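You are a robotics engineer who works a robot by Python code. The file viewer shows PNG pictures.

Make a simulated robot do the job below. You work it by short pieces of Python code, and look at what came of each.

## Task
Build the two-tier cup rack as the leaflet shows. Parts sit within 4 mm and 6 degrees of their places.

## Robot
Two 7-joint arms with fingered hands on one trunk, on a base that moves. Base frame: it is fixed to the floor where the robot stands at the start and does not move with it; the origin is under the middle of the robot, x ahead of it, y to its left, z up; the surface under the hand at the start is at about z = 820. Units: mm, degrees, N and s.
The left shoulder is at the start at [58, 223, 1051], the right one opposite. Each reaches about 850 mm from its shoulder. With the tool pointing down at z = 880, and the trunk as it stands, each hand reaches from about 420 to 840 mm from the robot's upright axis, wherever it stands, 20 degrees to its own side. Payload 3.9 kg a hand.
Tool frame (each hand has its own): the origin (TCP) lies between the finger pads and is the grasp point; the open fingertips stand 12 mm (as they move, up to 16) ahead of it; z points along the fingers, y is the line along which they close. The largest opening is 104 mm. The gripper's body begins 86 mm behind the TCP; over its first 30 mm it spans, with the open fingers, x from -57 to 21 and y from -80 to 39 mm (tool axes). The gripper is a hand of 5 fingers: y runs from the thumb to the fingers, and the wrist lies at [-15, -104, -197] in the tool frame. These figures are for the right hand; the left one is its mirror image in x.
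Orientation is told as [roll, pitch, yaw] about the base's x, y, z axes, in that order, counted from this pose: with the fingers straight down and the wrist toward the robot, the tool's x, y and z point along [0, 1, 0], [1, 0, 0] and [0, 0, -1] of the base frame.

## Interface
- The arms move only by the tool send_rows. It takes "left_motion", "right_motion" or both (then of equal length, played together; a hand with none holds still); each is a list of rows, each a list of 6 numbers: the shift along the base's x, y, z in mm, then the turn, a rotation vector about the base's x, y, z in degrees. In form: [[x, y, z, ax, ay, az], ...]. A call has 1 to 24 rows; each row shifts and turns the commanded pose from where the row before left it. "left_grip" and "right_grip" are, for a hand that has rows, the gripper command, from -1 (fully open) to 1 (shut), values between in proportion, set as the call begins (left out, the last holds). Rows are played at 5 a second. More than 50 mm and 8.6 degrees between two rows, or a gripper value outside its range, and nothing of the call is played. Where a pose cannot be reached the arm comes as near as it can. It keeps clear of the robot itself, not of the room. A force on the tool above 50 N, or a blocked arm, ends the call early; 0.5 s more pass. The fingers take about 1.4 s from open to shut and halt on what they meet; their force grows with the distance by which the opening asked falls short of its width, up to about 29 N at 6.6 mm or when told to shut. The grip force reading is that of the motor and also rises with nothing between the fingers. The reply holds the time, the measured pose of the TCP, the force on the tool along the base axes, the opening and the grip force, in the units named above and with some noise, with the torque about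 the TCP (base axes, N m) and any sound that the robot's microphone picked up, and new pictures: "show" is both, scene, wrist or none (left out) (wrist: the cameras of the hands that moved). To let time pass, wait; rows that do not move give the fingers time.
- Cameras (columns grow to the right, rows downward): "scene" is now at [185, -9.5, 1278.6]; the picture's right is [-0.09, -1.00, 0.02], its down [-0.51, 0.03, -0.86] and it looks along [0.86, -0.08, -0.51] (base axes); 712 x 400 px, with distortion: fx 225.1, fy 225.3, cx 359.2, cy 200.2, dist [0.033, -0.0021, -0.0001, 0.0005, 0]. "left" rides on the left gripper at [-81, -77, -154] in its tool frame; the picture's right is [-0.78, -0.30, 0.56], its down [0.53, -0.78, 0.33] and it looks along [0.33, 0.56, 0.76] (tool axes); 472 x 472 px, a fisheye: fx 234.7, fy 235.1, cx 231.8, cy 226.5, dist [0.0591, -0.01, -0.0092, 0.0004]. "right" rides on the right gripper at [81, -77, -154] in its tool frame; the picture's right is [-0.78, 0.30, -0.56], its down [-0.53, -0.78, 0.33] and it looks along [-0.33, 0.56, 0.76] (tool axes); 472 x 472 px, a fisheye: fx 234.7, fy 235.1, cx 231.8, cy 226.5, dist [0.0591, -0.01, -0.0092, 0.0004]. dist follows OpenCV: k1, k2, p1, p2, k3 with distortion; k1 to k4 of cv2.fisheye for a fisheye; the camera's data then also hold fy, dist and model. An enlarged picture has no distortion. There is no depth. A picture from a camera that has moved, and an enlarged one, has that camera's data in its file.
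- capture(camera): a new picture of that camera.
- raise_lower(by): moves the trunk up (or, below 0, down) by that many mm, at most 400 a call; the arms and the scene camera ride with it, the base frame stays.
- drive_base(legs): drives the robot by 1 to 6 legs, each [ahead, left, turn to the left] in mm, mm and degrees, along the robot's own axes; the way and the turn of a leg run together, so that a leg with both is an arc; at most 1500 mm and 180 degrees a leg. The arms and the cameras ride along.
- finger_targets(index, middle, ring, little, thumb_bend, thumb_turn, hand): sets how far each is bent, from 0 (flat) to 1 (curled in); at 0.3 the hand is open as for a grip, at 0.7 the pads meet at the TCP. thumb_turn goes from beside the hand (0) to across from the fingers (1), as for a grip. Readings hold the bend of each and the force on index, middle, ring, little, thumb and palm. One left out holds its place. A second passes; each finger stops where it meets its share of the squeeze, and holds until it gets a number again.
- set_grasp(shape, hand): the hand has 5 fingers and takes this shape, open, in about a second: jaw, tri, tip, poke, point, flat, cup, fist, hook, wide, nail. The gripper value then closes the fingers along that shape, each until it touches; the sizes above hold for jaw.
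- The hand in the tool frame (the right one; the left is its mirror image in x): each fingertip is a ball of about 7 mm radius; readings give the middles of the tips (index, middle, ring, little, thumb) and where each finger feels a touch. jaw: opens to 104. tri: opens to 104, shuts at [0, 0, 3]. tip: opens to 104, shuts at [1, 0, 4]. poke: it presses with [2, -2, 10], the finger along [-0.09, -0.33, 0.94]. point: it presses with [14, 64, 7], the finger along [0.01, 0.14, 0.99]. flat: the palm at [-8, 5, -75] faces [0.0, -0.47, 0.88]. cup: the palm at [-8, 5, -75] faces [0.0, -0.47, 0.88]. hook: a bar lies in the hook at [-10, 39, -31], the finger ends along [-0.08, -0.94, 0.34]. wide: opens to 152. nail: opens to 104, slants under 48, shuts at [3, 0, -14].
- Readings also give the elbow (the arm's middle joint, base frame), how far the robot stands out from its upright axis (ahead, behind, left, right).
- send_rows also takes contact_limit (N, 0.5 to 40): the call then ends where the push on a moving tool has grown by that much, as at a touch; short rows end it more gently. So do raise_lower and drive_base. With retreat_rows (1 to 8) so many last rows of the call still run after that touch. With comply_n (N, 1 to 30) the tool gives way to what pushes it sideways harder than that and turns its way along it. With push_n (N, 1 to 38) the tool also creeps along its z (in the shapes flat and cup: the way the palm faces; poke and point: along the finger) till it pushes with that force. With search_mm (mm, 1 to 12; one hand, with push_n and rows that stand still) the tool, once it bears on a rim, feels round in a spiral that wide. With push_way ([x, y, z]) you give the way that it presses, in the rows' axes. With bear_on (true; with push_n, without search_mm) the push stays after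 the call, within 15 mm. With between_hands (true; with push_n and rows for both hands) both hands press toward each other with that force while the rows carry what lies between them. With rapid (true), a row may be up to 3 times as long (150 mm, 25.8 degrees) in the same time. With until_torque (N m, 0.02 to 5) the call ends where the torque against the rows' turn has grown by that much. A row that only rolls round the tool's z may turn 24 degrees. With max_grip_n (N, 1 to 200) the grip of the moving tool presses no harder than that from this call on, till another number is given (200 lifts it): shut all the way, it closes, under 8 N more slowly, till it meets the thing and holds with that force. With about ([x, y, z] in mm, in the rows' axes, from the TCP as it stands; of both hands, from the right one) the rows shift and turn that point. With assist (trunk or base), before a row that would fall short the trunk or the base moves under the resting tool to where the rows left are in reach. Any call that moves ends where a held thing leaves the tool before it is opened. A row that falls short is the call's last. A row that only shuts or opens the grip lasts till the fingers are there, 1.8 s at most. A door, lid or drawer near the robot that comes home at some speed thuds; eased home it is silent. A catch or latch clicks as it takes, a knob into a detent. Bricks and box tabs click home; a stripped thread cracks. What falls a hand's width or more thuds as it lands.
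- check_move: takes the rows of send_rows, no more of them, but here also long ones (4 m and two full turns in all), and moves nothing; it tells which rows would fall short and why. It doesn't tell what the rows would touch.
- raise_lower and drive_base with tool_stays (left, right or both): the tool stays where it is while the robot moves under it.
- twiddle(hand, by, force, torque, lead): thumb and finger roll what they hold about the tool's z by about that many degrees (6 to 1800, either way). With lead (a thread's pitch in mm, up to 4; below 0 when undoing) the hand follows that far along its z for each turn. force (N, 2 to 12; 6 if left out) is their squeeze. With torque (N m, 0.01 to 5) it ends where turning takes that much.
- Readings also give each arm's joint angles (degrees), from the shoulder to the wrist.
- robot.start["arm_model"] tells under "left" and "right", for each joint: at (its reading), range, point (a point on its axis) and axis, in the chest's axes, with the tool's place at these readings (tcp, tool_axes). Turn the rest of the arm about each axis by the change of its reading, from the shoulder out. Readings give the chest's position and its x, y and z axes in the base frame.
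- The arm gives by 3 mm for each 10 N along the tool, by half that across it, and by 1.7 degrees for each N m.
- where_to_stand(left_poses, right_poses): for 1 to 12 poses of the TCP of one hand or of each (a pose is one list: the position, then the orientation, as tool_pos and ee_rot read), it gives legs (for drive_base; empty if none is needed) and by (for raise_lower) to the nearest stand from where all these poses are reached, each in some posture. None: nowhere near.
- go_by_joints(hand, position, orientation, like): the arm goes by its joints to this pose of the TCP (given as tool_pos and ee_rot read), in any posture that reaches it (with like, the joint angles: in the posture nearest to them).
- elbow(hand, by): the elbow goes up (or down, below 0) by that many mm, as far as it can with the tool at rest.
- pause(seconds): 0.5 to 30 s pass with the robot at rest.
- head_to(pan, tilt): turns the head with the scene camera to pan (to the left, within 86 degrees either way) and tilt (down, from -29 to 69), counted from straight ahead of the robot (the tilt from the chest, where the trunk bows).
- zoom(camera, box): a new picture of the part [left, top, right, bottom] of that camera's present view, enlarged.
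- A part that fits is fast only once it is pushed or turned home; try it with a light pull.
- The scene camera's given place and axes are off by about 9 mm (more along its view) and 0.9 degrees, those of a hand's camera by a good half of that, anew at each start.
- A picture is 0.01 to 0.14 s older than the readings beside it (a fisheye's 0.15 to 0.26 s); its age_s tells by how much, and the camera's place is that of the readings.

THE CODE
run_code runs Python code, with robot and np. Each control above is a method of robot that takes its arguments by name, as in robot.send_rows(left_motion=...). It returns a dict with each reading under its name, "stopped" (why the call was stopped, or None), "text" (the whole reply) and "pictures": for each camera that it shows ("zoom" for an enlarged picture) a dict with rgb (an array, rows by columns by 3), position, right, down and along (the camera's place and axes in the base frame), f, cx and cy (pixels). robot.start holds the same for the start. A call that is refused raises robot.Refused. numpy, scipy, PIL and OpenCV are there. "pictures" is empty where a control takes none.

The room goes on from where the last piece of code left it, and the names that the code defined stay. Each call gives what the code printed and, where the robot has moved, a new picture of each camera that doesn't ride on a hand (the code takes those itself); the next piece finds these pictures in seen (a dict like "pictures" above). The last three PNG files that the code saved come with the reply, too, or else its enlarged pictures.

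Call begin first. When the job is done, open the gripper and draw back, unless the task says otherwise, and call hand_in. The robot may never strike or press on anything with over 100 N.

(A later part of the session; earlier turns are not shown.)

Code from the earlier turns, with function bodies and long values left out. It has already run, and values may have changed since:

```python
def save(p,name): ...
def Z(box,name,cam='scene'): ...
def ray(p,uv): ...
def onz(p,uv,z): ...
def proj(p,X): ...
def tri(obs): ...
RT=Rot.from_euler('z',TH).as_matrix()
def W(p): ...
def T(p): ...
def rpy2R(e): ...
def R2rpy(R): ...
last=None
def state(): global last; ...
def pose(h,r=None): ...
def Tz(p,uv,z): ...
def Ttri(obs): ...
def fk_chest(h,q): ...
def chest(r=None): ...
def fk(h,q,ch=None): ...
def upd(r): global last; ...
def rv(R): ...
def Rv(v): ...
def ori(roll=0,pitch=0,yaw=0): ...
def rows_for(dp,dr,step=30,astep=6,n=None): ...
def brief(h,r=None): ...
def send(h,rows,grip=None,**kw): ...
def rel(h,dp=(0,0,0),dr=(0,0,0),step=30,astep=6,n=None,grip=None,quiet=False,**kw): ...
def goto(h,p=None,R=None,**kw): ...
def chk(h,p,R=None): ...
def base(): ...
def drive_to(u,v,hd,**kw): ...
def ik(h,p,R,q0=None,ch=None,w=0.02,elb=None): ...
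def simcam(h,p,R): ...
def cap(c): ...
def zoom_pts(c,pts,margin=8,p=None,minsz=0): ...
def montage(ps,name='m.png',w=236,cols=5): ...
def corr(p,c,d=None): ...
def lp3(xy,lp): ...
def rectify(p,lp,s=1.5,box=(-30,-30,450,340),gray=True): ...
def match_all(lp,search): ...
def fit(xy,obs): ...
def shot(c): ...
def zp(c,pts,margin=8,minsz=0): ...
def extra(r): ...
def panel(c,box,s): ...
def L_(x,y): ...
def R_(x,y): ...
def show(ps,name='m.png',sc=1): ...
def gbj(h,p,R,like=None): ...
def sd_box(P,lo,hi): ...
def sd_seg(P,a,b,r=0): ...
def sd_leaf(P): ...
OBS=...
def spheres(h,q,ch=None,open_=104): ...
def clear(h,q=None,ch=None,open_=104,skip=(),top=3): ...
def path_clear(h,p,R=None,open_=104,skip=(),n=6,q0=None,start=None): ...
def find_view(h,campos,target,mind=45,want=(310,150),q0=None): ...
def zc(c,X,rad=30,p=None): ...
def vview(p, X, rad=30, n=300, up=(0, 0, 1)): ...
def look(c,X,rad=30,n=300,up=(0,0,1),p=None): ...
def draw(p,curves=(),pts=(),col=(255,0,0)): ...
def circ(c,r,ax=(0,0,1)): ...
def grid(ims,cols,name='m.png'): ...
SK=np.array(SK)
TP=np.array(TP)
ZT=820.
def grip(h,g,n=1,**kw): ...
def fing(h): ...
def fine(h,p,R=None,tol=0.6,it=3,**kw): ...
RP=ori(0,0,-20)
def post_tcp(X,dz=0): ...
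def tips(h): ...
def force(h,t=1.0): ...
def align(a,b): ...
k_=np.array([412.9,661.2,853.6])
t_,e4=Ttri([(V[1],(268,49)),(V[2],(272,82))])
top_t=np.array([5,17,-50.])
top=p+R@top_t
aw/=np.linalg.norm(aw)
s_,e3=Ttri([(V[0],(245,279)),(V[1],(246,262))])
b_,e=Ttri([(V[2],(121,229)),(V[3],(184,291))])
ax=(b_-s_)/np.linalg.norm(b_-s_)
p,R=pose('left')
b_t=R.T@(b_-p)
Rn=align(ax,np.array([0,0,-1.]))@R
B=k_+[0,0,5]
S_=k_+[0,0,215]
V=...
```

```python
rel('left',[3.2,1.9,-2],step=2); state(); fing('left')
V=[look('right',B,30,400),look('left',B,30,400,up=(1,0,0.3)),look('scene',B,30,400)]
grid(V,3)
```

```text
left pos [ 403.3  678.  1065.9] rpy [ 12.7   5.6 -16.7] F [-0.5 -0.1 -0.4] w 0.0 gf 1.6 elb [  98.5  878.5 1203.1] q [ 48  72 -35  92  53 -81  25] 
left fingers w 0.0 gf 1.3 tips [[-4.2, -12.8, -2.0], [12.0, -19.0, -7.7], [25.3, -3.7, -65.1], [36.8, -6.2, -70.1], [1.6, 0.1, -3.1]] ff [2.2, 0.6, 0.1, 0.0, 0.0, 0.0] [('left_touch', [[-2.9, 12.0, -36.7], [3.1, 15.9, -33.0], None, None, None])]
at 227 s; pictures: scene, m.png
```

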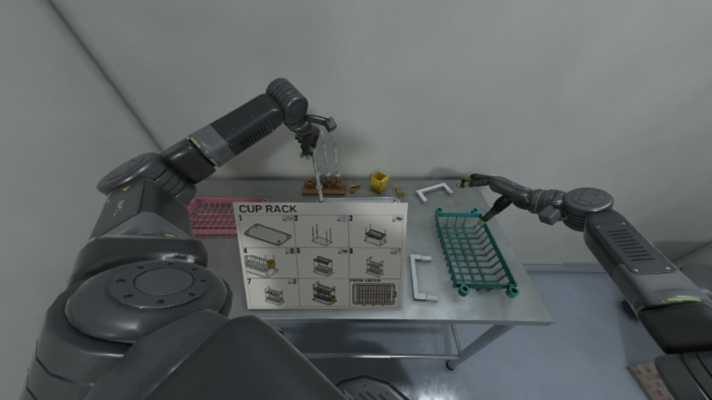

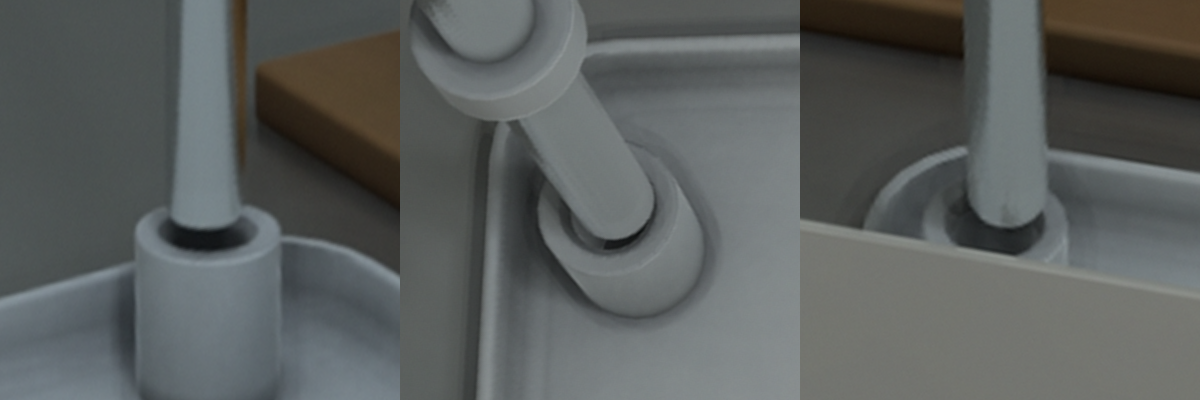

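```python
rows=rows_for(np.array([0.7,1.5,-1.5]),np.zeros(3),n=1)+rows_for(np.array([0,0,-28.]),np.zeros(3),n=10)
send('left',rows,contact_limit=5); brief('left'); fing('left')
V=[look('right',B+[0,0,15],45,400),look('scene',B+[0,0,15],45,400),look('right',S_,45,400),look('left',S_,45,400)]
grid([draw(v,[np.array([k_,k_+[0,0,250]])]) for v in V],4)
```

```text
left pos [ 404.2  679.5 1037.9] rpy [ 12.7   5.6 -16.7] F [-0.6  1.1  0. ] w 0.0 gf 1.4 elb [  95.   883.9 1200.8] q [ 44  72 -36  92  52 -77  26] 
left fingers w 0.0 gf 1.4 tips [[-4.2, -12.8, -2.0], [12.0, -19.0, -7.7], [25.3, -3.7, -65.1], [36.8, -6.2, -70.1], [1.6, 0.1, -3.1]] ff [1.6, 1.8, 0.0, 0.1, 0.0, 0.1] [('left_touch', [[-3.2, 14.2, -38.6], [3.5, 16.6, -35.3], None, None, None])]
at 230 s; pictures: scene, m.png
```

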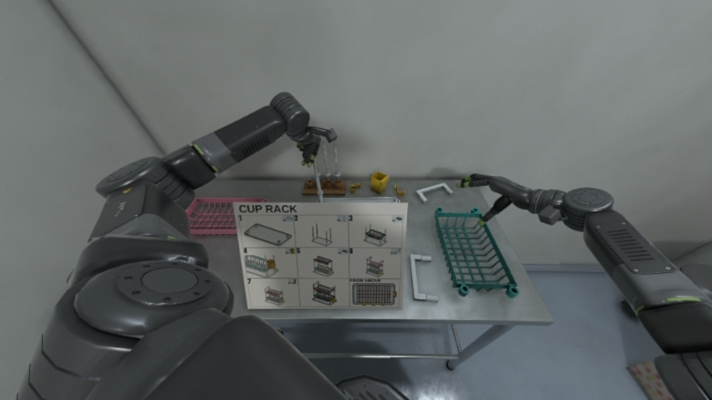

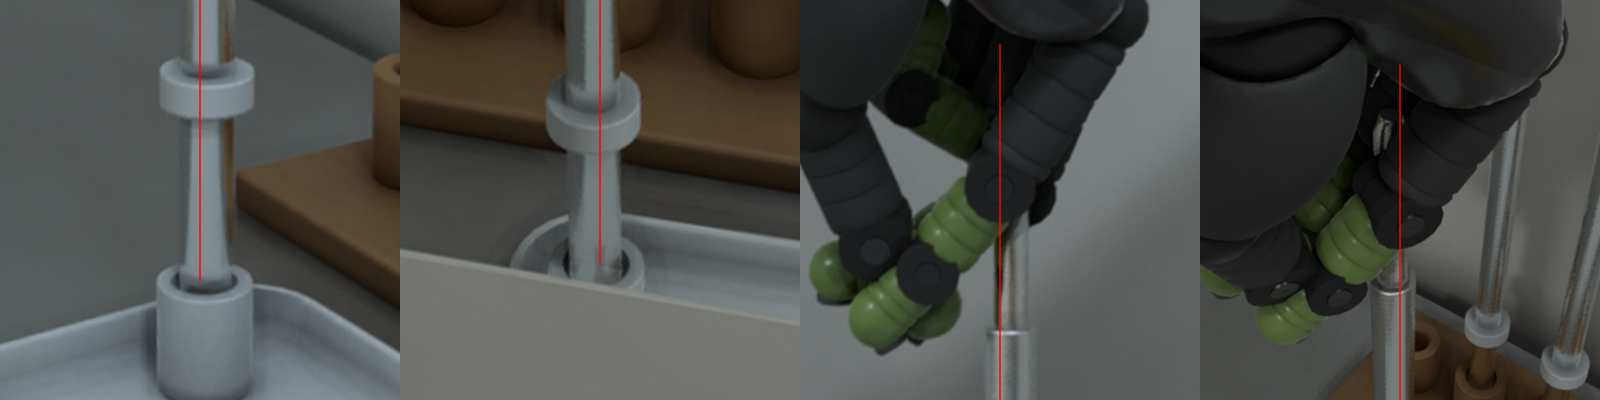

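```python
a0=look('right',B+[0,0,15],45,400)
rel('left',[-1,-1,-7],step=2,contact_limit=6); fing('left')
a1=look('right',B+[0,0,15],45,400)
upd(robot.finger_targets(hand='left',middle=0.66)); extra(last); fing('left'); brief('left')
upd(robot.finger_targets(hand='left',middle=0.45)); extra(last); fing('left'); brief('left')
grid([a0,a1,look('right',B+[0,0,15],45,400),look('left',S_,45,400)],4)
```

```text
left pos [ 402.4  678.3 1029.7] rpy [ 12.7   5.6 -16.7] F [-1.4  0.  -0.4] w 0.0 gf 0.8 elb [  91.8  882.2 1199.1] q [ 43  72 -36  92  52 -76  27] 
left fingers w 0.0 gf 0.8 tips [[-3.9, -11.9, -3.5], [12.0, -19.0, -7.7], [25.3, -3.7, -65.1], [36.8, -6.2, -70.1], [1.6, 0.1, -3.1]] ff [0.7, 0.7, 0.0, 0.0, 0.0, 0.0] [('left_touch', [[-3.0, 14.7, -37.8], [3.5, 15.5, -33.6], None, None, None])]
left fingers w 0.0 gf 0.0 tips [[-3.9, -11.8, -2.6], [10.2, -15.3, -8.6], [25.3, -3.7, -65.1], [36.8, -6.2, -70.1], [1.8, 1.7, -3.8]] ff [0.1, 0.0, 0.1, 0.0, 0.0, 0.0] []
left pos [ 402.4  678.3 1030. ] rpy [ 12.7   5.6 -16.7] F [ 1.2  0.4 -0.4] w 0.0 gf 0.0 elb [  91.8  882.2 1199.1] q [ 43  72 -36  92  52 -76  27] 
left fingers w 0.0 gf 0.1 tips [[-4.5, -10.7, -2.0], [10.0, -14.6, -10.7], [25.3, -3.7, -65.1], [36.8, -6.2, -70.1], [2.0, 1.7, -4.5]] ff [0.1, 0.0, 0.0, 0.0, 0.1, 0.1] []
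left pos [ 402.4  678.2 1030. ] rpy [ 12.7   5.6 -16.7] F [0.4 0.  0.3] w 0.0 gf 0.1 elb [  91.8  882.2 1199.1] q [ 43  72 -36  92  52 -76  27]
at 233 s; pictures: scene, m.png
```

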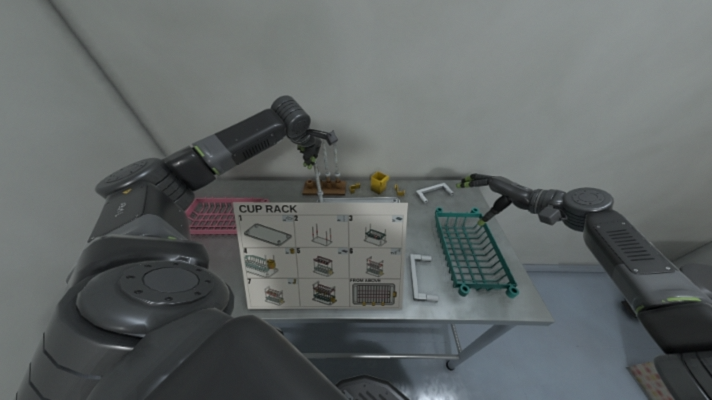

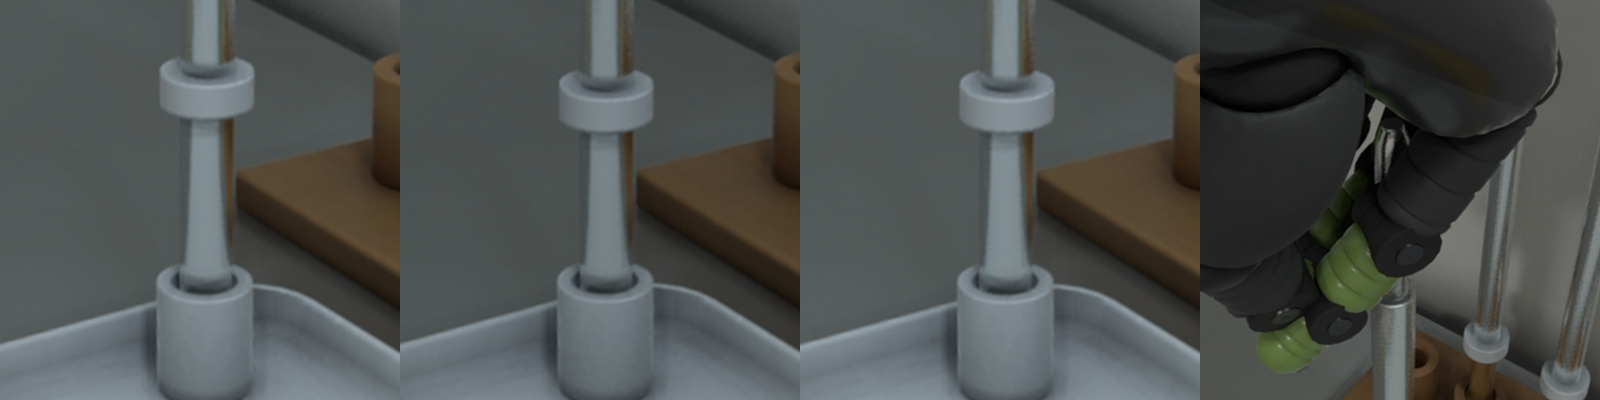

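```python
print(last['left_bend'])
rel('left',[0,0,12],step=3,contact_limit=3); fing('left')
a1=look('right',B+[0,0,15],45,400)
grid([a0,a1,look('right',S_,45,400),look('left',S_,45,400)],4)
```

```text
[0.75, 0.79, 1.0, 1.0, 0.65, 1.0]
left pos [ 403.   679.3 1042. ] rpy [ 12.7   5.6 -16.7] F [-0.1 -0.4 -0.9] w 0.0 gf 0.3 elb [  91.9  878.7 1201.6] q [ 44  72 -36  92  52 -78  26] 
left fingers w 0.0 gf 0.3 tips [[-4.5, -10.7, -2.0], [10.0, -13.6, -9.1], [25.3, -3.7, -65.1], [36.8, -6.2, -70.1], [2.0, 1.7, -4.5]] ff [0.6, 0.1, 0.0, 0.0, 0.0, 0.1] [('left_touch', [[-2.1, 16.2, -38.4], None, None, None, None])]
at 234 s; pictures: scene, m.png
```

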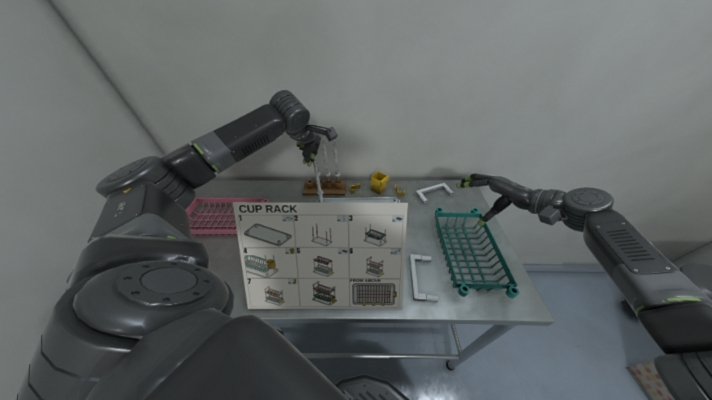

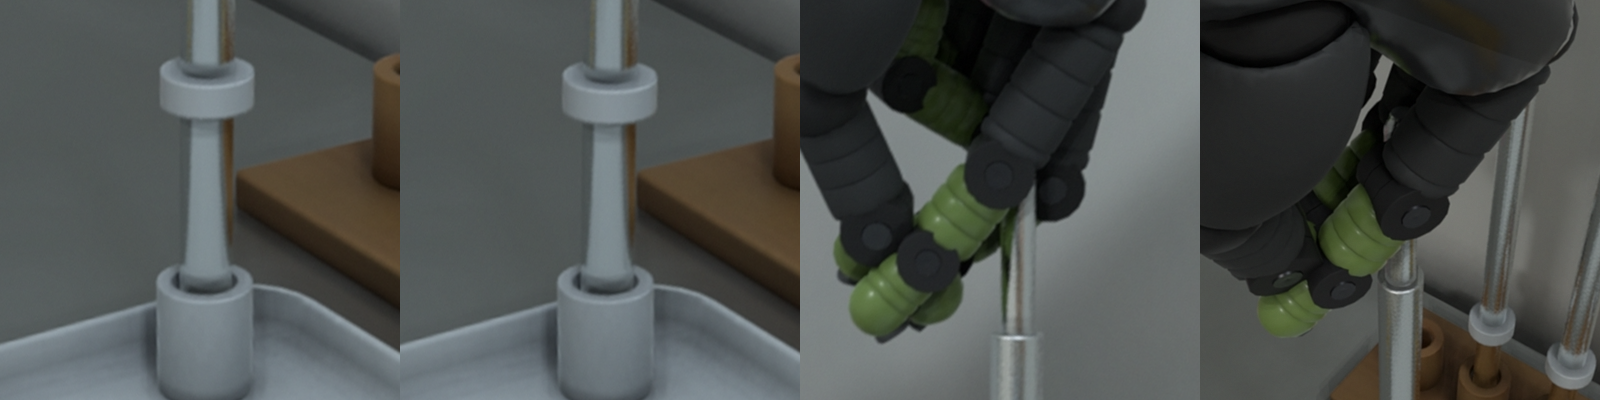

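```python
rel('left',[-2,-2,3],step=3,quiet=True); fing('left')
rel('left',[-2,0,12],step=3,contact_limit=3); fing('left')
a1=look('right',B+[0,0,15],45,400)
grid([a0,a1,look('right',S_,45,400),look('left',S_,45,400)],4)
```

```text
left fingers w 0.0 gf 0.4 tips [[-4.5, -10.7, -2.0], [10.1, -12.7, -9.4], [25.3, -3.7, -65.1], [36.8, -6.2, -70.1], [1.3, 1.0, -3.7]] ff [1.0, 0.0, 0.0, 0.1, 0.0, 0.1] [('left_touch', [[-1.7, 16.1, -40.0], None, None, None, None])]
left pos [ 398.6  675.9 1057.5] rpy [ 12.7   5.5 -16.7] F [-0.1  0.  -0.3] w 0.0 gf 0.1 elb [  92.4  880.8 1200.9] q [ 46  72 -35  94  53 -80  26] 
left fingers w 0.0 gf 0.1 tips [[-4.5, -10.7, -2.0], [9.9, -13.5, -9.8], [25.3, -3.7, -65.1], [36.8, -6.2, -70.1], [1.5, 2.0, -3.5]] ff [0.3, 0.0, 0.1, 0.0, 0.1, 0.0] []
at 238 s; pictures: scene, m.png
```

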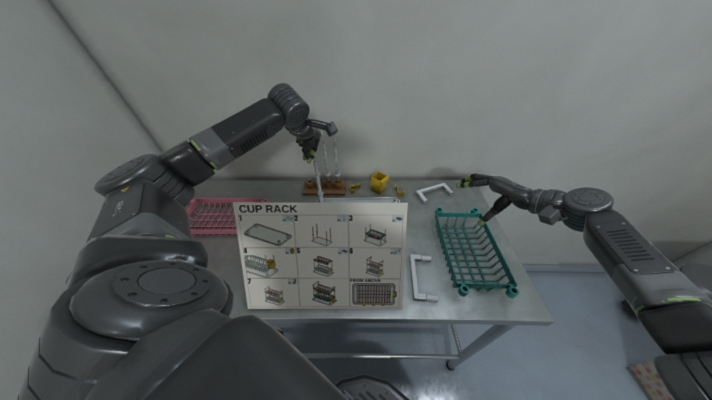

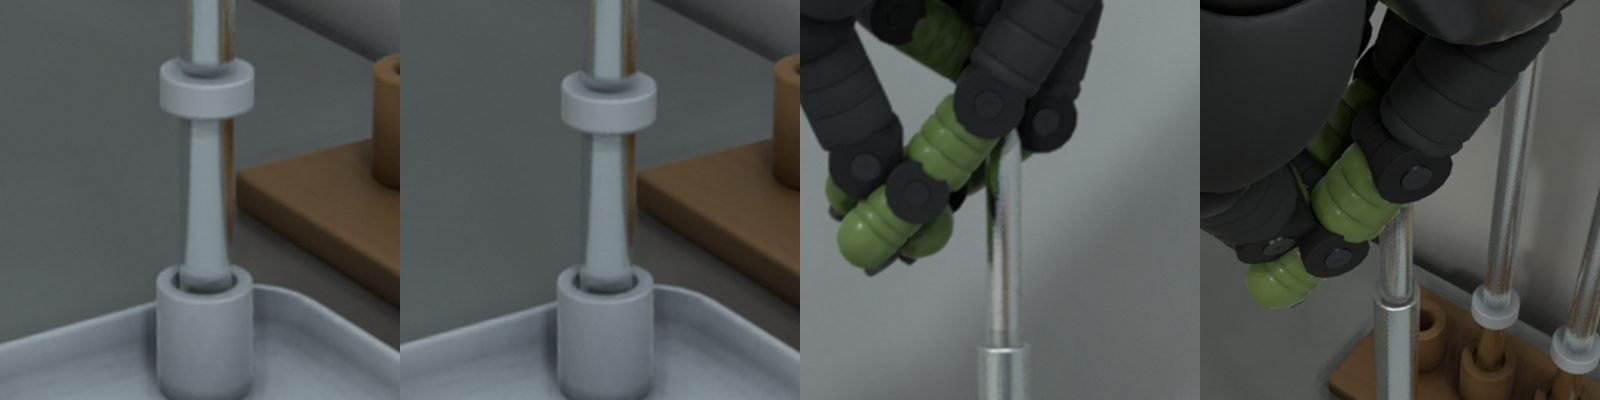

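```python
rel('left',[-10,0,15],step=5,quiet=True); rel('left',[0,0,100],step=25)
upd(robot.set_grasp(shape='jaw',hand='left')); fing('left')
def postobs(X,top=1083): 
    X=np.array(X,float); return lambda P:sd_seg(P,[X[0],X[1],ZT],[X[0],X[1],top],6)
OBS['sBL']=postobs(SK[1]); OBS['tray']=lambda P:sd_box(P,[262,352,ZT],[448,688,850])
def side(h,az,tilt=0):
    z=np.array([np.cos(np.radians(az)),np.sin(np.radians(az)),0]); x=np.array([0,0,-1. if h=='left' else 1.]); y=np.cross(z,x)
    R=np.c_[x,y,z]; return Rv(np.cross([0,0,1],z)*tilt)@R
def best_ik(h,p,R,open_=104,skip=(),ch=None,seeds=None,show=True):
    out=[]; ch=ch or chest()
    for q0 in seeds or [last[h+'_joint angles'],[60,60,-60,90,30,-60,0],[90,60,-100,80,0,-40,-60],[90,70,-110,70,-20,60,-60],[60,40,-40,90,90,-60,-90]]:
        q,e=ik(h,np.array(p,float),R,q0,ch)
        if e<1.5: out.append((clear(h,q,ch,open_,skip,2),np.round(q).astype(int).tolist(),fk(h,q,ch)[2][3].round().tolist()))
    out.sort(key=lambda x:-x[0][0][0])
    if show:
        for o in out[:2]: print('   ',o)
    return out
for az in (-60,-80):
    print('pick',az); best_ik('left',[520,685,1015],side('left',az),30,('post1',))
for nm,k,azs in (('FR',3,(-100,-120,-140)),('BR',2,(-80,-100)),('FL',0,(-100,-120))):
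    for az in azs:
        print(nm,az); best_ik('left',[SK[k][0],SK[k][1],1008],side('left',az),30)
```

```text
left pos [ 387.8  675.5 1173.4] rpy [ 12.6   5.4 -16.7] F [ 0.2  0.  -0.8] w 0.0 gf 0.1 elb [ 114.2  861.3 1223.1] q [ 62  69 -31  93  54 -99  20] 
left jaw w 96.9 gf 0.0 tips [[-7.0, 53.9, 4.2], [11.1, 51.6, 5.2], [27.9, 49.8, 1.8], [44.4, 45.4, -12.7], [0.9, -55.1, 3.1]] ff [0.0, 0.1, 0.1, 0.0, 0.0, 0.1] []
pick -60
    ([(2, 'leaf', 'fore'), (19, 'post2', 'thumb')], [79, 66, -137, 59, -68, -50, -83], [129.0, 838.0, 1223.0])
    ([(-5, 'leaf', 'fore'), (19, 'post2', 'thumb')], [69, 69, -119, 59, -75, -45, -85], [117.0, 854.0, 1208.0])
pick -80
    ([(-13, 'leaf', 'fore'), (26, 'post2', 'thumb')], [63, 53, -144, 20, -87, -65, -40], [136.0, 787.0, 1159.0])
    ([(-13, 'leaf', 'fore'), (26, 'post2', 'thumb')], [63, 53, -144, 20, -87, -65, -40], [136.0, 787.0, 1159.0])
FR -100
    ([(-32, 'leaf', 'fore'), (85, 'tray', 'wrist')], [83, 53, -135, 89, -80, -51, -100], [158.0, 769.0, 1227.0])
    ([(-42, 'leaf', 'fore'), (85, 'tray', 'wrist')], [67, 59, -110, 89, -90, -40, -101], [139.0, 803.0, 1188.0])
FR -120
    ([(9, 'leaf', 'fore'), (60, 'sBL', 'wrist')], [86, 45, -144, 70, -106, -61, -68], [168.0, 727.0, 1232.0])
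    ([(1, 'leaf', 'fore'), (60, 'sBL', 'wrist')], [80, 49, -132, 70, -115, -55, -65], [162.0, 748.0, 1216.0])
FR -140
    ([(12, 'leaf', 'fore'), (19, 'sBL', 'wrist')], [77, 34, -144, 39, -122, -82, -44], [164.0, 667.0, 1189.0])
    ([(-48, 'leaf', 'fore'), (19, 'sBL', 'wrist')], [43, 31, -26, 39, 133, -79, -12], [109.0, 693.0, 1072.0])
BR -80
    ([(-2, 'leaf', 'fore'), (78, 'cup', 'knuck')], [82, 44, -134, 73, -56, -51, -105], [167.0, 721.0, 1218.0])
    ([(-19, 'leaf', 'fore'), (78, 'cup', 'knuck')], [69, 50, -110, 73, -65, -42, -112], [153.0, 754.0, 1180.0])
BR -100
    ([(21, 'leaf', 'fore'), (28, 'sBL', 'wrist')], [81, 39, -144, 53, -87, -55, -67], [169.0, 693.0, 1212.0])
    ([(10, 'leaf', 'fore'), (28, 'sBL', 'wrist')], [76, 43, -129, 53, -99, -49, -66], [164.0, 715.0, 1196.0])
FL -100
    ([(2, 'leaf', 'wrist'), (84, 'sBL', 'little')], [73, 86, -130, 81, -122, -64, -68], [59.0, 926.0, 1243.0])
    ([(2, 'leaf', 'wrist'), (84, 'sBL', 'little')], [72, 86, -129, 81, -122, -64, -68], [59.0, 926.0, 1243.0])
FL -120
    ([(26, 'leaf', 'fore'), (64, 'pink', 'wrist')], [-3, 58, 2, 59, 156, -77, -18], [13.0, 899.0, 1091.0])
    ([(23, 'leaf', 'fore'), (64, 'pink', 'wrist')], [79, 72, -144, 59, -130, -86, -54], [109.0, 870.0, 1228.0])
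at 241 s; pictures: scene
```

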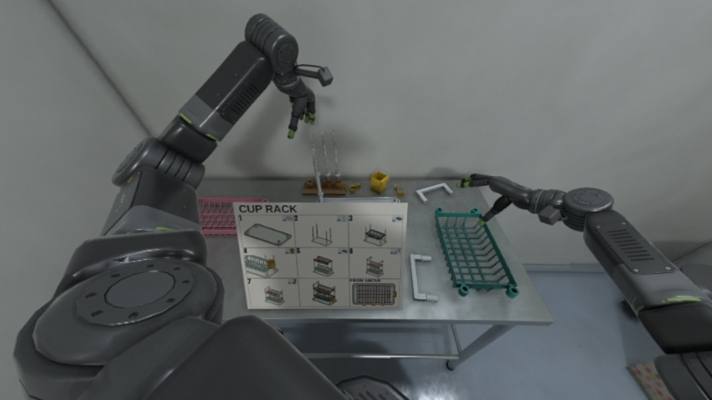

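```python
goto('left',[450,690,1170],RP)
upd(robot.set_grasp(shape='tip',hand='left')); fing('left')
for g in (0.3,0.6,0.75,0.85,0.95):
    grip('left',g); upd(robot.pause(seconds=0.5)); print(g,last['left_grip_width'],last['left_finger_force'],last['left_fingertips'])
p=pose('left')[0]
grid([look('right',p+[0,0,30],70,400),look('scene',p+[0,0,30],70,400),look('left',p+[0,0,10],50,400)],3)
grip('left',0.3); fing('left')
```

```text
left pos [ 450.4  691.5 1170.5] rpy [  0.    0.2 -19.8] F [ 0.4  0.5 -0.4] w 98.1 gf 0.0 elb [ 118.5  853.6 1221.7] q [ 63  69 -29  75  62 -84   9] 
left tip w 92.7 gf 0.0 tips [[-0.5, 57.8, 2.2], [9.4, -3.8, -45.1], [24.6, -8.7, -53.1], [37.8, -9.4, -57.7], [-0.1, -59.7, 2.4]] ff [0.0, 0.0, 0.0, 0.0, 0.0, 0.1] []
0.3 36.2 0.0 [[0.2, 25.2, 4.7], [8.9, -3.1, -46.7], [25.2, -6.6, -55.8], [36.1, -9.6, -62.1], [-0.2, -27.1, 3.6]]
0.6 19.6 0.0 [[0.3, 17.5, 3.9], [8.8, -3.6, -47.1], [25.2, -6.6, -55.8], [37.1, -7.7, -61.6], [0.5, -18.2, 2.6]]
0.75 13.4 0.1 [[-1.2, 12.5, 3.9], [8.0, -4.0, -47.3], [25.2, -6.6, -55.8], [36.4, -7.8, -62.0], [-0.3, -15.0, 3.4]]
0.85 7.3 0.0 [[-1.1, 11.5, 4.9], [9.9, -4.1, -47.6], [24.2, -7.2, -55.8], [35.5, -7.3, -61.6], [-0.6, -11.9, 2.9]]
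0.95 2.7 0.1 [[-1.3, 8.5, 4.2], [9.1, -3.3, -47.2], [24.9, -7.0, -55.5], [36.7, -7.9, -62.0], [0.0, -8.5, 2.6]]
left tip w 34.2 gf 0.1 tips [[-0.3, 25.4, 3.9], [9.1, -3.3, -47.2], [24.9, -7.0, -55.5], [36.7, -7.9, -62.0], [0.2, -25.9, 2.5]] ff [0.0, 0.0, 0.0, 0.1, 0.0, 0.0] []
at 253 s; pictures: scene, m.png
```

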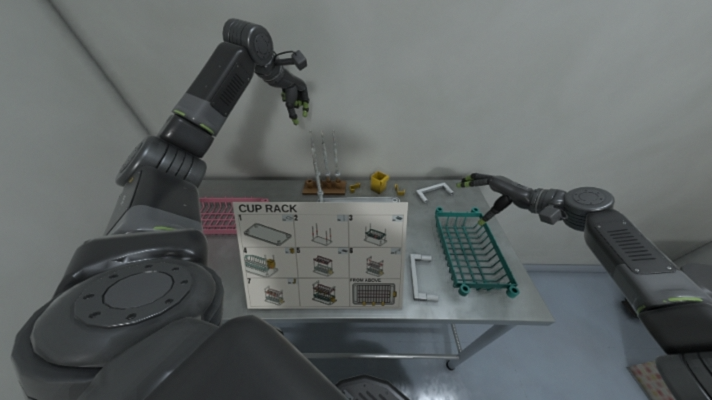

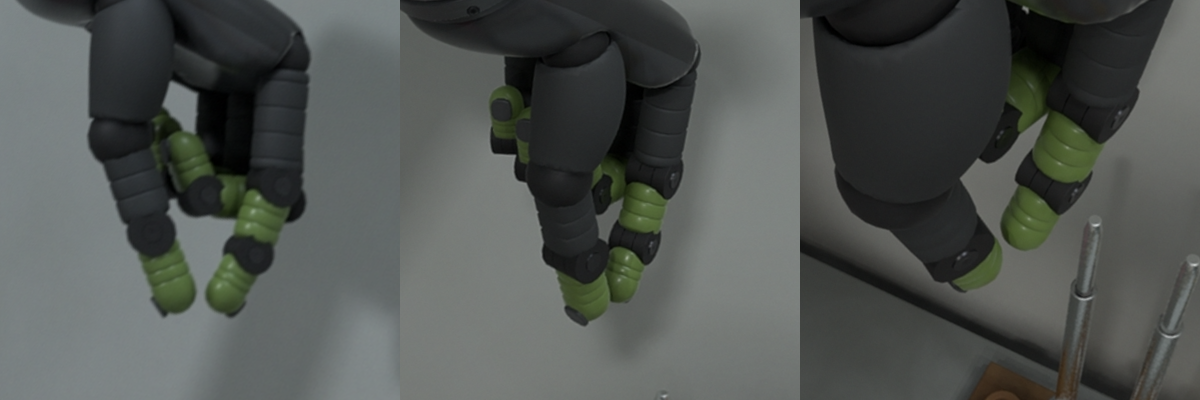

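```python
def tip_tcp(X,dz=0): return np.array([X[0],X[1],X[2]-14+dz])-RP@np.array([-0.4,0,0])
goto('left',tip_tcp(TP[1],35),RP); state()
X=TP[1]
V=[look('right',X+[0,0,10],35,400),look('scene',X+[0,0,10],35,400),look('left',X+[0,0,10],35,400)]
grid([draw(v,[circ(t,7,v['along']@RT) for t in tips('left')[[0,4]]],[X]) for v in V],3)
```

```text
left pos [ 518.6  684.3 1111.9] rpy [ -0.1  -0.2 -20.3] F [-0.4 -0.   0.8] w 34.5 gf 0.0 elb [ 143.6  799.  1211.4] q [ 68  58 -32  52  57 -74  -4]
at 255 s; pictures: scene, m.png
```

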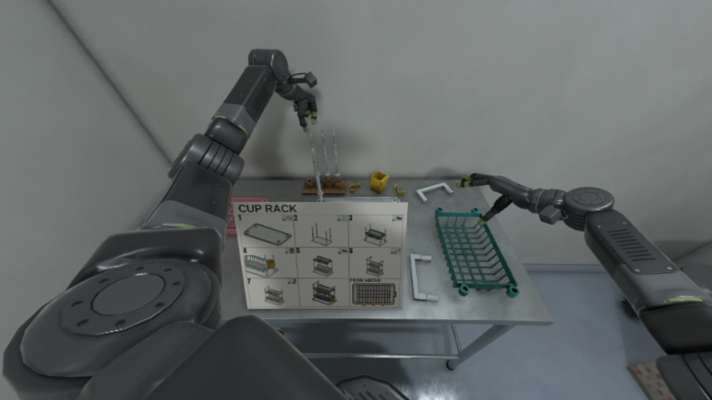

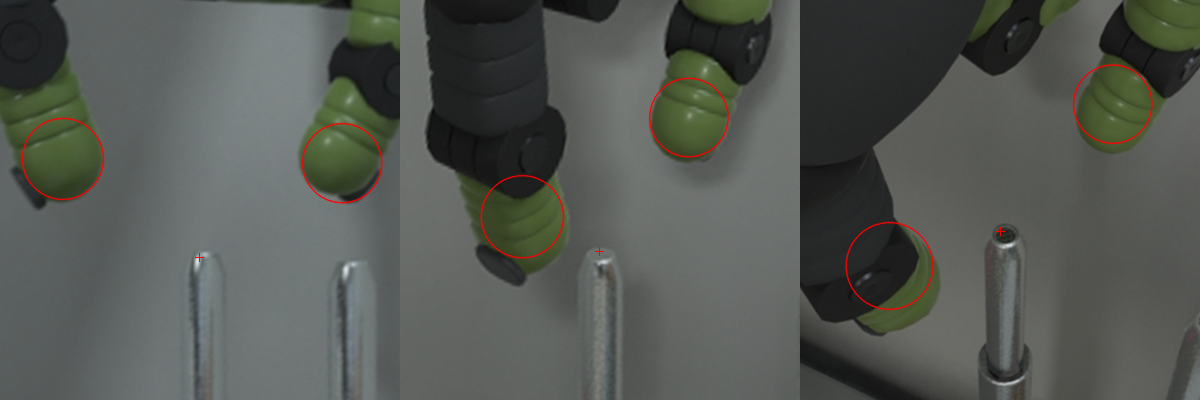

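```python
X,e=Ttri([(V[0],(204,252)),(V[1],(203,254)),(V[2],(205,234))]); I,e1=Ttri([(V[0],(340,157)),(V[1],(289,123)),(V[2],(310,116))]); Th,e2=Ttri([(V[0],(63,158)),(V[1],(127,232)),(V[2],(97,290))])
p,R=pose('left'); print(X,e,R.T@(I-p),e1,R.T@(Th-p),e2)
mid_t=R.T@((I+Th)/2-p); print(mid_t)
goto('left',X-[0,0,17]-RP@mid_t,RP,step=8,contact_limit=4)
fine('left',X-[0,0,17]-RP@mid_t,RP,tol=0.7,it=2)
grip('left',0.88,max_grip_n=200); fing('left')
for i in range(2): upd(robot.pause(seconds=1)); fing('left')
V=[look('right',X-[0,0,15],35,400),look('scene',X-[0,0,15],35,400),look('left',X-[0,0,15],35,400)]
grid(V,3)
```

```text
[ 519.8  684.  1092.8] [0.7, 0.7, 0.1] [-2.1 23.5  3.4] [1.1, 0.5, 0.6] [ -3.3 -27.7   3.1] [1.1, 1.2, 0.5]
[-2.7 -2.1  3.3]
left pos [ 521.1  685.7 1079. ] rpy [ -0.3  -0.1 -19.7] F [0.  0.1 1. ] w 34.5 gf 0.1 elb [ 140.7  802.5 1199.4] q [ 63  58 -31  52  58 -70  -4] 
left pos [ 523.5  685.8 1079.1] rpy [  0.3  -0.3 -20.3] F [ 0.1  0.9 -0.7] w 34.5 gf 0.0 elb [ 139.7  799.1 1201.4] q [ 64  57 -31  52  58 -70  -4] 
left tip w 7.9 gf 13.5 tips [[-0.6, 8.1, 3.3], [8.6, -2.8, -51.8], [25.1, -7.0, -59.0], [35.5, -7.3, -65.5], [0.1, -7.9, 2.0]] ff [13.3, 0.1, 0.0, 0.0, 13.1, 0.1] [('left_touch', [[-3.3, 3.6, 2.4], None, None, None, [-1.5, -3.2, 1.3]])]
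left tip w 6.2 gf 2.8 tips [[-1.5, 8.8, 3.9], [9.1, -3.0, -55.0], [25.8, -6.3, -61.3], [37.2, -7.1, -67.3], [-1.1, -9.1, 3.2]] ff [1.8, 0.0, 0.1, 0.0, 1.9, 0.0] [('left_touch', [[-4.2, 4.0, 4.2], None, None, None, [-2.7, -3.5, 2.6]])]
left tip w 5.3 gf 0.9 tips [[-0.6, 9.7, 4.8], [8.5, -3.9, -49.8], [25.4, -7.4, -57.9], [35.7, -8.0, -64.5], [0.2, -9.5, 3.3]] ff [0.7, 0.1, 0.1, 0.1, 0.7, 0.1] [('left_touch', [[-3.4, 3.8, 3.5], None, None, None, [-3.0, -2.1, 3.0]])]
at 261 s; pictures: scene, m.png
```

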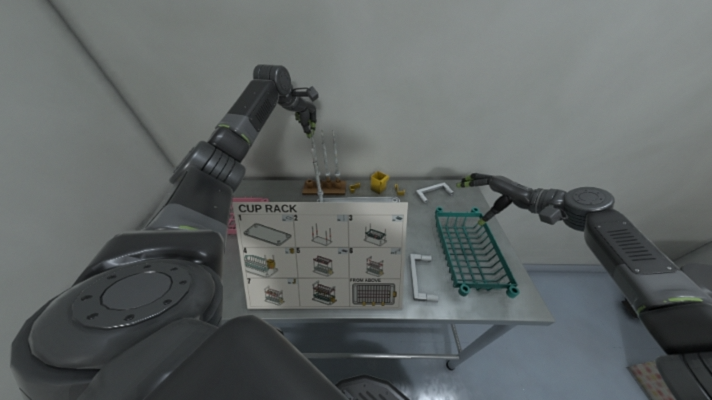

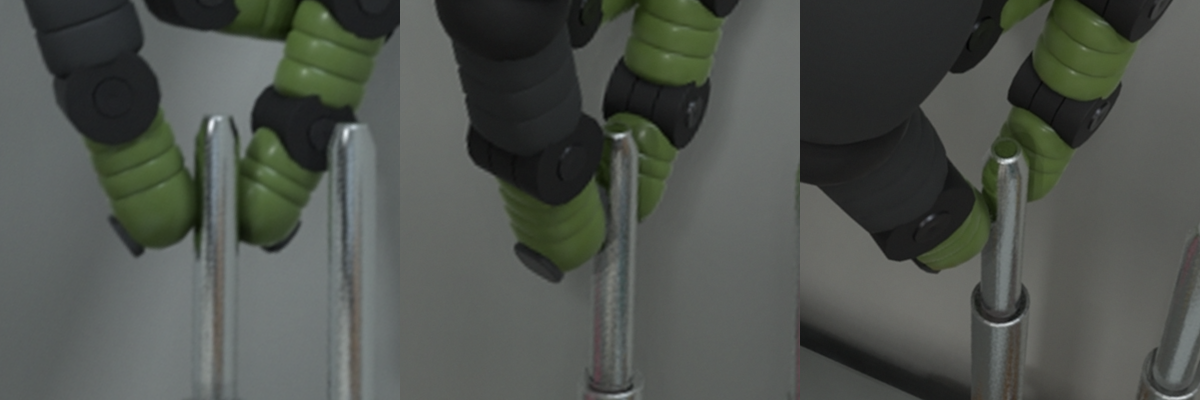

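```python
grip('left',0.6); 
fine('left',X-[0,0,14]-RP@np.array([-0.3,0,0]),RP,tol=0.5,it=3)
p,R=pose('left'); print(R.T@(X-p))
grip('left',0.87,max_grip_n=6); fing('left')
for i in range(5): upd(robot.pause(seconds=1.5)); fing('left')
V=[look('right',X-[0,0,15],35,400),look('scene',X-[0,0,15],35,400),look('left',X-[0,0,15],35,400)]
grid(V,3)
```

```text
left pos [ 519.8  684.5 1078.6] rpy [ -0.2  -0.1 -19.8] F [-0.5 -0.5  0. ] w 20.4 gf 0.0 elb [ 137.8  802.2 1197.3] q [ 62  58 -31  53  58 -70  -3] 
[ -0.6   0.2 -14.2]
left tip w 9.8 gf 3.2 tips [[-1.1, 9.1, 3.2], [9.5, -3.1, -53.2], [24.6, -5.8, -60.4], [36.0, -6.8, -67.4], [0.4, -9.8, 1.6]] ff [1.4, 0.0, 0.1, 0.1, 1.4, 0.0] [('left_touch', [[1.4, 4.0, 3.1], None, None, None, [1.9, -3.2, 2.7]])]
left tip w 7.9 gf 4.8 tips [[-1.1, 9.1, 3.2], [7.6, -2.9, -55.3], [25.1, -4.5, -63.2], [37.4, -5.7, -67.7], [0.4, -9.5, 2.6]] ff [2.2, 0.0, 0.1, 0.0, 2.3, 0.0] [('left_touch', [[1.5, 4.0, 3.3], None, None, None, [2.1, -3.6, 2.1]])]
left tip w 8.9 gf 3.5 tips [[-0.4, 10.4, 2.7], [8.0, -2.8, -49.8], [25.3, -5.7, -58.6], [36.4, -7.4, -64.2], [-0.9, -9.8, 2.7]] ff [0.2, 0.0, 0.0, 0.0, 0.3, 0.0] []
left tip w 7.3 gf 0.1 tips [[-1.0, 10.0, 3.5], [9.3, -4.4, -47.5], [25.4, -7.8, -56.4], [36.0, -7.8, -61.8], [-0.1, -11.3, 3.2]] ff [0.1, 0.0, 0.0, 0.0, 0.1, 0.0] []
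left tip w 7.3 gf 0.0 tips [[-1.0, 10.0, 3.5], [9.3, -4.4, -47.5], [25.4, -7.8, -56.4], [36.0, -7.8, -61.8], [-0.1, -11.3, 3.2]] ff [0.0, 0.1, 0.0, 0.1, 0.0, 0.0] []
left tip w 7.3 gf 0.0 tips [[-1.0, 10.0, 3.5], [9.3, -4.4, -47.5], [25.4, -7.8, -56.4], [36.0, -7.8, -61.8], [-0.1, -11.3, 3.2]] ff [0.0, 0.0, 0.0, 0.0, 0.1, 0.0] []
at 273 s; pictures: scene, m.png
```

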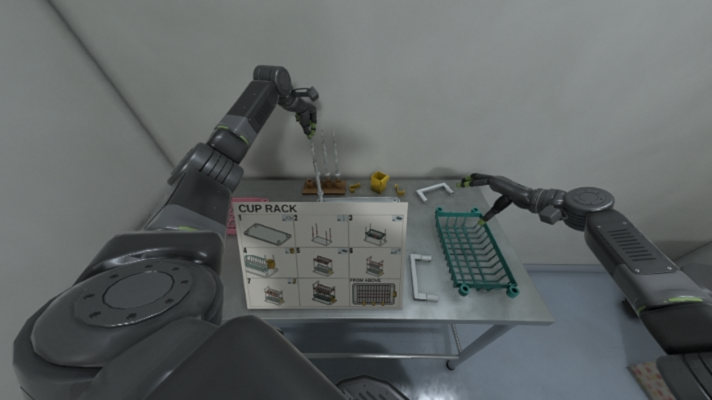

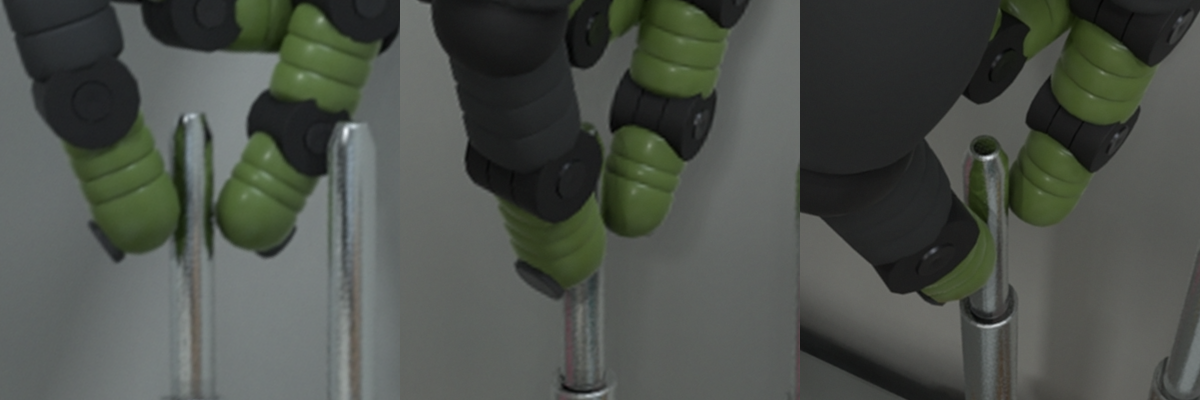

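```python
grip('left',0.3); rel('left',[0,0,45],step=15,quiet=True)
upd(robot.set_grasp(shape='jaw',hand='left')); grip('left',0.35); fing('left')
V=[look('right',X,20,300),look('scene',X,20,300),look('left',X,20,300)]
grid([draw(v,[],[X]) for v in V],3)
```

```text
left jaw w 33.6 gf 0.0 tips [[-6.3, 22.9, 4.0], [11.1, 23.7, 4.1], [27.4, 24.6, 0.5], [42.9, 27.8, -11.6], [-0.3, -25.3, 3.9]] ff [0.1, 0.0, 0.0, 0.1, 0.0, 0.1] []
at 278 s; pictures: scene, m.png
```

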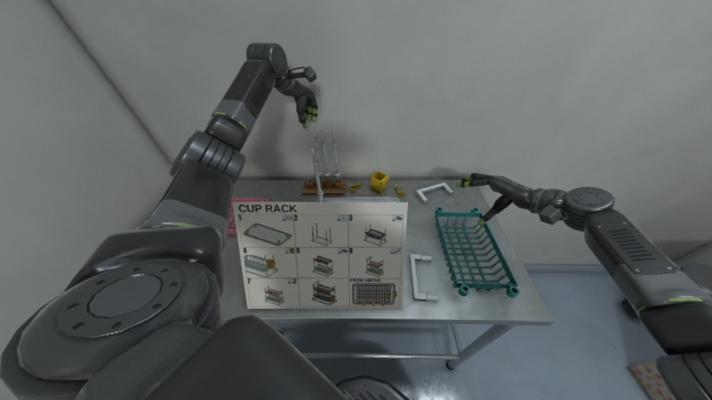

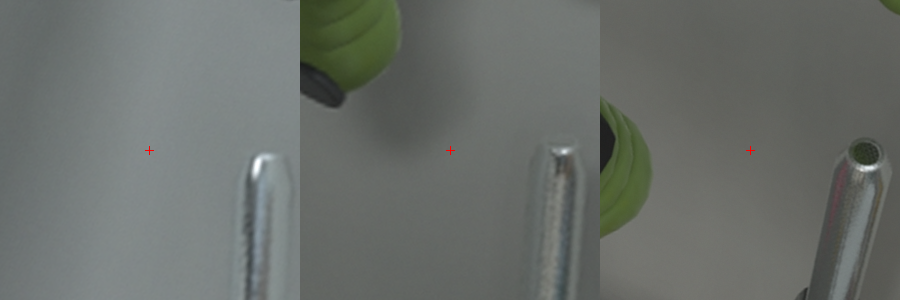

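```python
Xn,e=Ttri([(V[0],(266,154)),(V[1],(262,142)),(V[2],(266,151))]); print(Xn,e)
a=look('right',TP[3]-[0,0,140],160,700); b=look('scene',TP[3]-[0,0,140],160,700)
cv=[np.array([t,t-[0,0,230]]) for t in TP]
grid([draw(a,cv),draw(b,cv)],2)
```

```text
[ 527.3  669.9 1092.1] [0.8, 0.4, 0.5]
at 278 s; pictures: m.png
```

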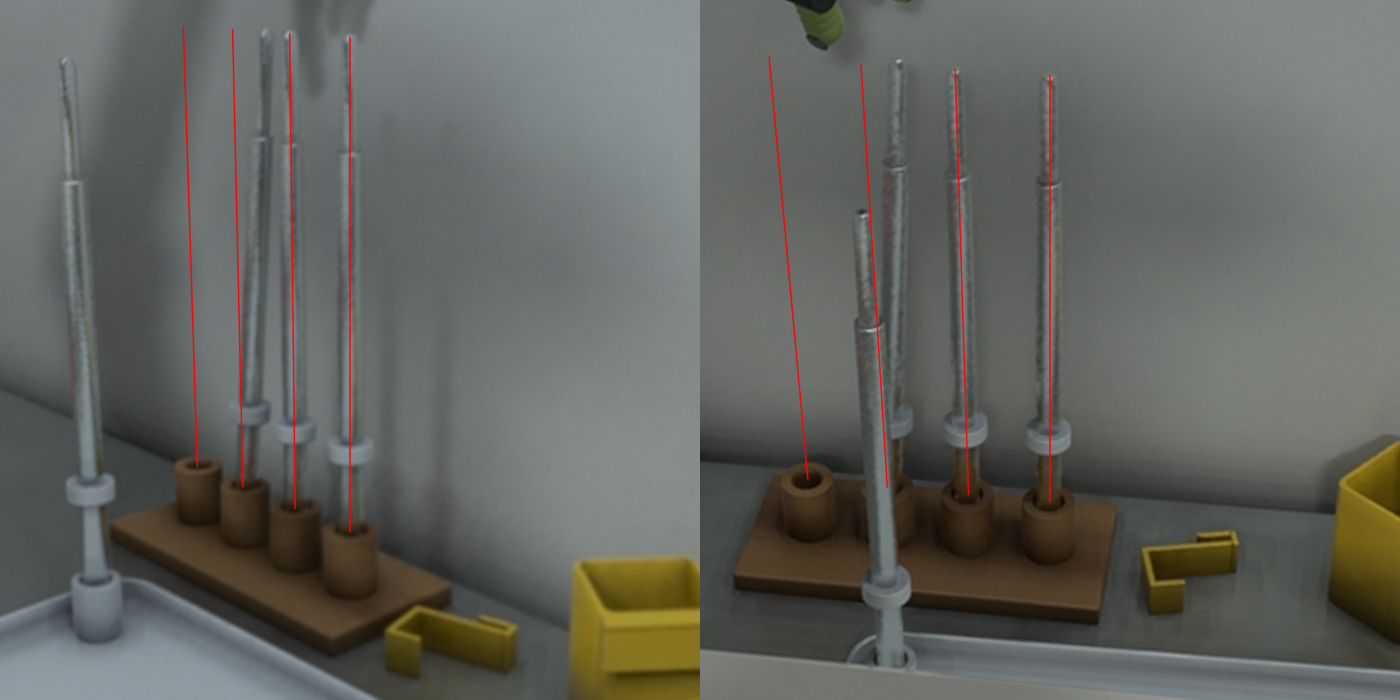

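```python
ROD=np.array([2.2,1.6,0])
foot=np.array([TP[1][0]+0.5,TP[1][1]+1,830]); ax=(foot-Xn)/np.linalg.norm(foot-Xn)
Rg=align(np.array([0,0,-1.]),ax)@RP
goto('left',Xn-ax*25-Rg@ROD,Rg,step=10,quiet=True)
goto('left',Xn+ax*61-Rg@ROD,Rg,step=6,contact_limit=3); fing('left')
grip('left',0.89,max_grip_n=4); fing('left')
for i in range(4): upd(robot.pause(seconds=1.5)); fing('left')
C=Xn+ax*45
V=[look('right',C,45,400),look('scene',C,45,400),look('left',C,45,400)]
grid(V,3)
```

```text
left pos [ 524.2  670.6 1031. ] rpy [  2.8   2.5 -19.7] F [-0.4 -0.5  0.4] w 33.6 gf 0.0 elb [ 143.2  782.6 1180.5] q [ 61  54 -32  50  53 -68  -3] 
left jaw w 33.6 gf 0.0 tips [[-6.5, 24.0, 3.4], [11.1, 23.7, 4.1], [27.4, 24.6, 0.5], [42.9, 27.8, -11.6], [-0.3, -25.3, 3.9]] ff [0.0, 0.0, 0.0, 0.0, 0.0, 0.0] []
left jaw w 7.7 gf 4.6 tips [[-6.0, 7.5, 3.0], [12.1, 11.8, 3.7], [28.3, 7.4, 0.7], [41.9, 9.5, -12.6], [-1.1, -9.8, 1.9]] ff [0.0, 2.1, 0.0, 0.1, 2.0, 0.0] [('left_touch', [None, [8.7, 6.0, 4.1], None, None, [2.5, -3.9, 1.5]])]
left jaw w 5.8 gf 4.2 tips [[-6.0, 7.5, 3.0], [10.7, 10.1, 3.2], [28.1, 4.4, -0.2], [41.2, 6.1, -12.4], [-2.1, -11.5, 2.7]] ff [0.0, 2.3, 0.1, 0.1, 2.4, 0.1] [('left_touch', [None, [7.4, 5.4, 3.9], None, None, [2.1, -4.7, 2.8]])]
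left jaw w 5.5 gf 0.7 tips [[-6.0, 9.1, 4.4], [11.3, 10.9, 5.1], [28.1, 3.7, 0.1], [41.2, 6.1, -12.4], [-0.3, -11.6, 2.8]] ff [0.0, 1.4, 0.0, 0.1, 1.2, 0.0] [('left_touch', [None, [7.3, 5.1, 4.9], None, None, [2.8, -5.9, 3.0]])]
left jaw w 4.5 gf 0.4 tips [[-6.0, 9.1, 4.4], [10.7, 10.1, 3.6], [28.1, 3.7, 0.1], [41.2, 6.1, -12.4], [-0.3, -11.6, 2.8]] ff [0.1, 1.0, 0.1, 0.0, 1.1, 0.1] [('left_touch', [None, [7.6, 5.4, 4.1], None, None, [2.8, -5.5, 2.7]])]
left jaw w 4.5 gf 0.6 tips [[-6.0, 9.1, 4.4], [10.7, 10.1, 3.6], [28.1, 3.7, 0.1], [41.2, 6.1, -12.4], [-0.3, -11.6, 2.8]] ff [0.0, 1.0, 0.1, 0.1, 0.9, 0.0] [('left_touch', [None, [7.2, 5.2, 4.0], None, None, [3.3, -5.6, 2.7]])]
at 290 s; pictures: scene, m.png
```

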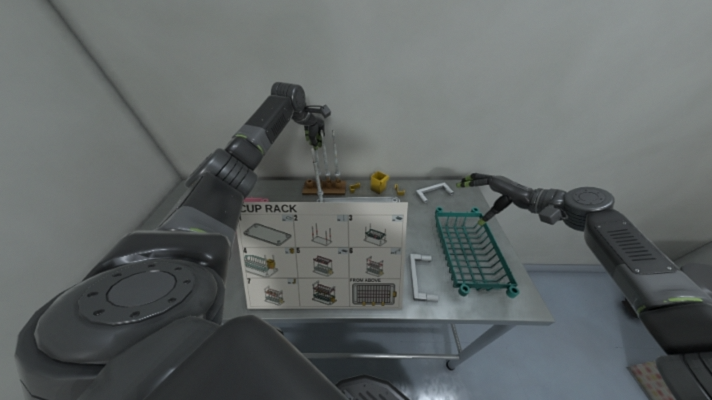

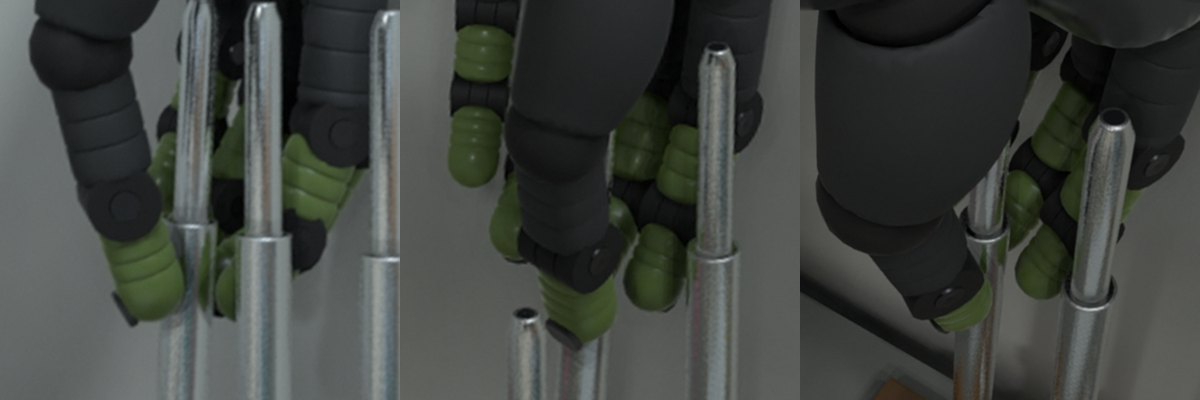

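```python
grip('left',0.6)
rel('left',pose('left')[1]@np.array([4,-1,0]),step=4)
grip('left',0.91,max_grip_n=4); fing('left')
for i in range(3): upd(robot.pause(seconds=1.5)); fing('left')
```

```text
left pos [ 525.1  674.  1031.4] rpy [  2.7   2.5 -19.8] F [ 0.1 -0.6 -1.5] w 19.2 gf 0.0 elb [ 141.1  785.  1183. ] q [ 61  54 -32  49  54 -68  -3] 
left jaw w 8.4 gf 3.0 tips [[-5.3, 11.8, 3.9], [11.0, 9.6, 4.5], [28.3, 7.1, 0.2], [43.8, 8.3, -11.8], [0.0, -10.5, 3.7]] ff [1.0, 0.3, 0.0, 0.0, 1.2, 0.1] [('left_touch', [[-3.2, 6.6, 3.8], None, None, None, [0.2, -3.6, 3.1]])]
left jaw w 7.2 gf 4.0 tips [[-5.3, 11.8, 3.9], [11.0, 9.6, 4.5], [27.7, 5.6, 0.4], [43.6, 7.9, -13.0], [-1.2, -10.1, 2.9]] ff [1.9, 0.6, 0.1, 0.0, 2.1, 0.1] [('left_touch', [[-1.7, 7.3, 3.7], [5.9, 6.2, 4.9], None, None, [-0.1, -2.7, 3.3]])]
left jaw w 6.8 gf 3.8 tips [[-5.3, 11.8, 3.9], [10.8, 9.2, 3.7], [27.7, 5.6, 0.4], [43.6, 7.9, -13.0], [-1.2, -10.1, 2.9]] ff [2.2, 0.5, 0.1, 0.0, 2.4, 0.0] [('left_touch', [[-1.7, 8.4, 4.5], [6.0, 5.1, 4.0], None, None, [-0.8, -2.2, 3.0]])]
left jaw w 6.8 gf 3.9 tips [[-5.3, 11.8, 3.9], [10.8, 9.2, 3.7], [27.7, 5.6, 0.4], [43.6, 7.9, -13.0], [-1.2, -10.1, 2.9]] ff [2.2, 0.6, 0.0, 0.0, 2.5, 0.0] [('left_touch', [[-1.1, 7.7, 3.6], [6.3, 6.3, 3.7], None, None, [-0.2, -3.4, 3.4]])]
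at 297 s; pictures: scene
```

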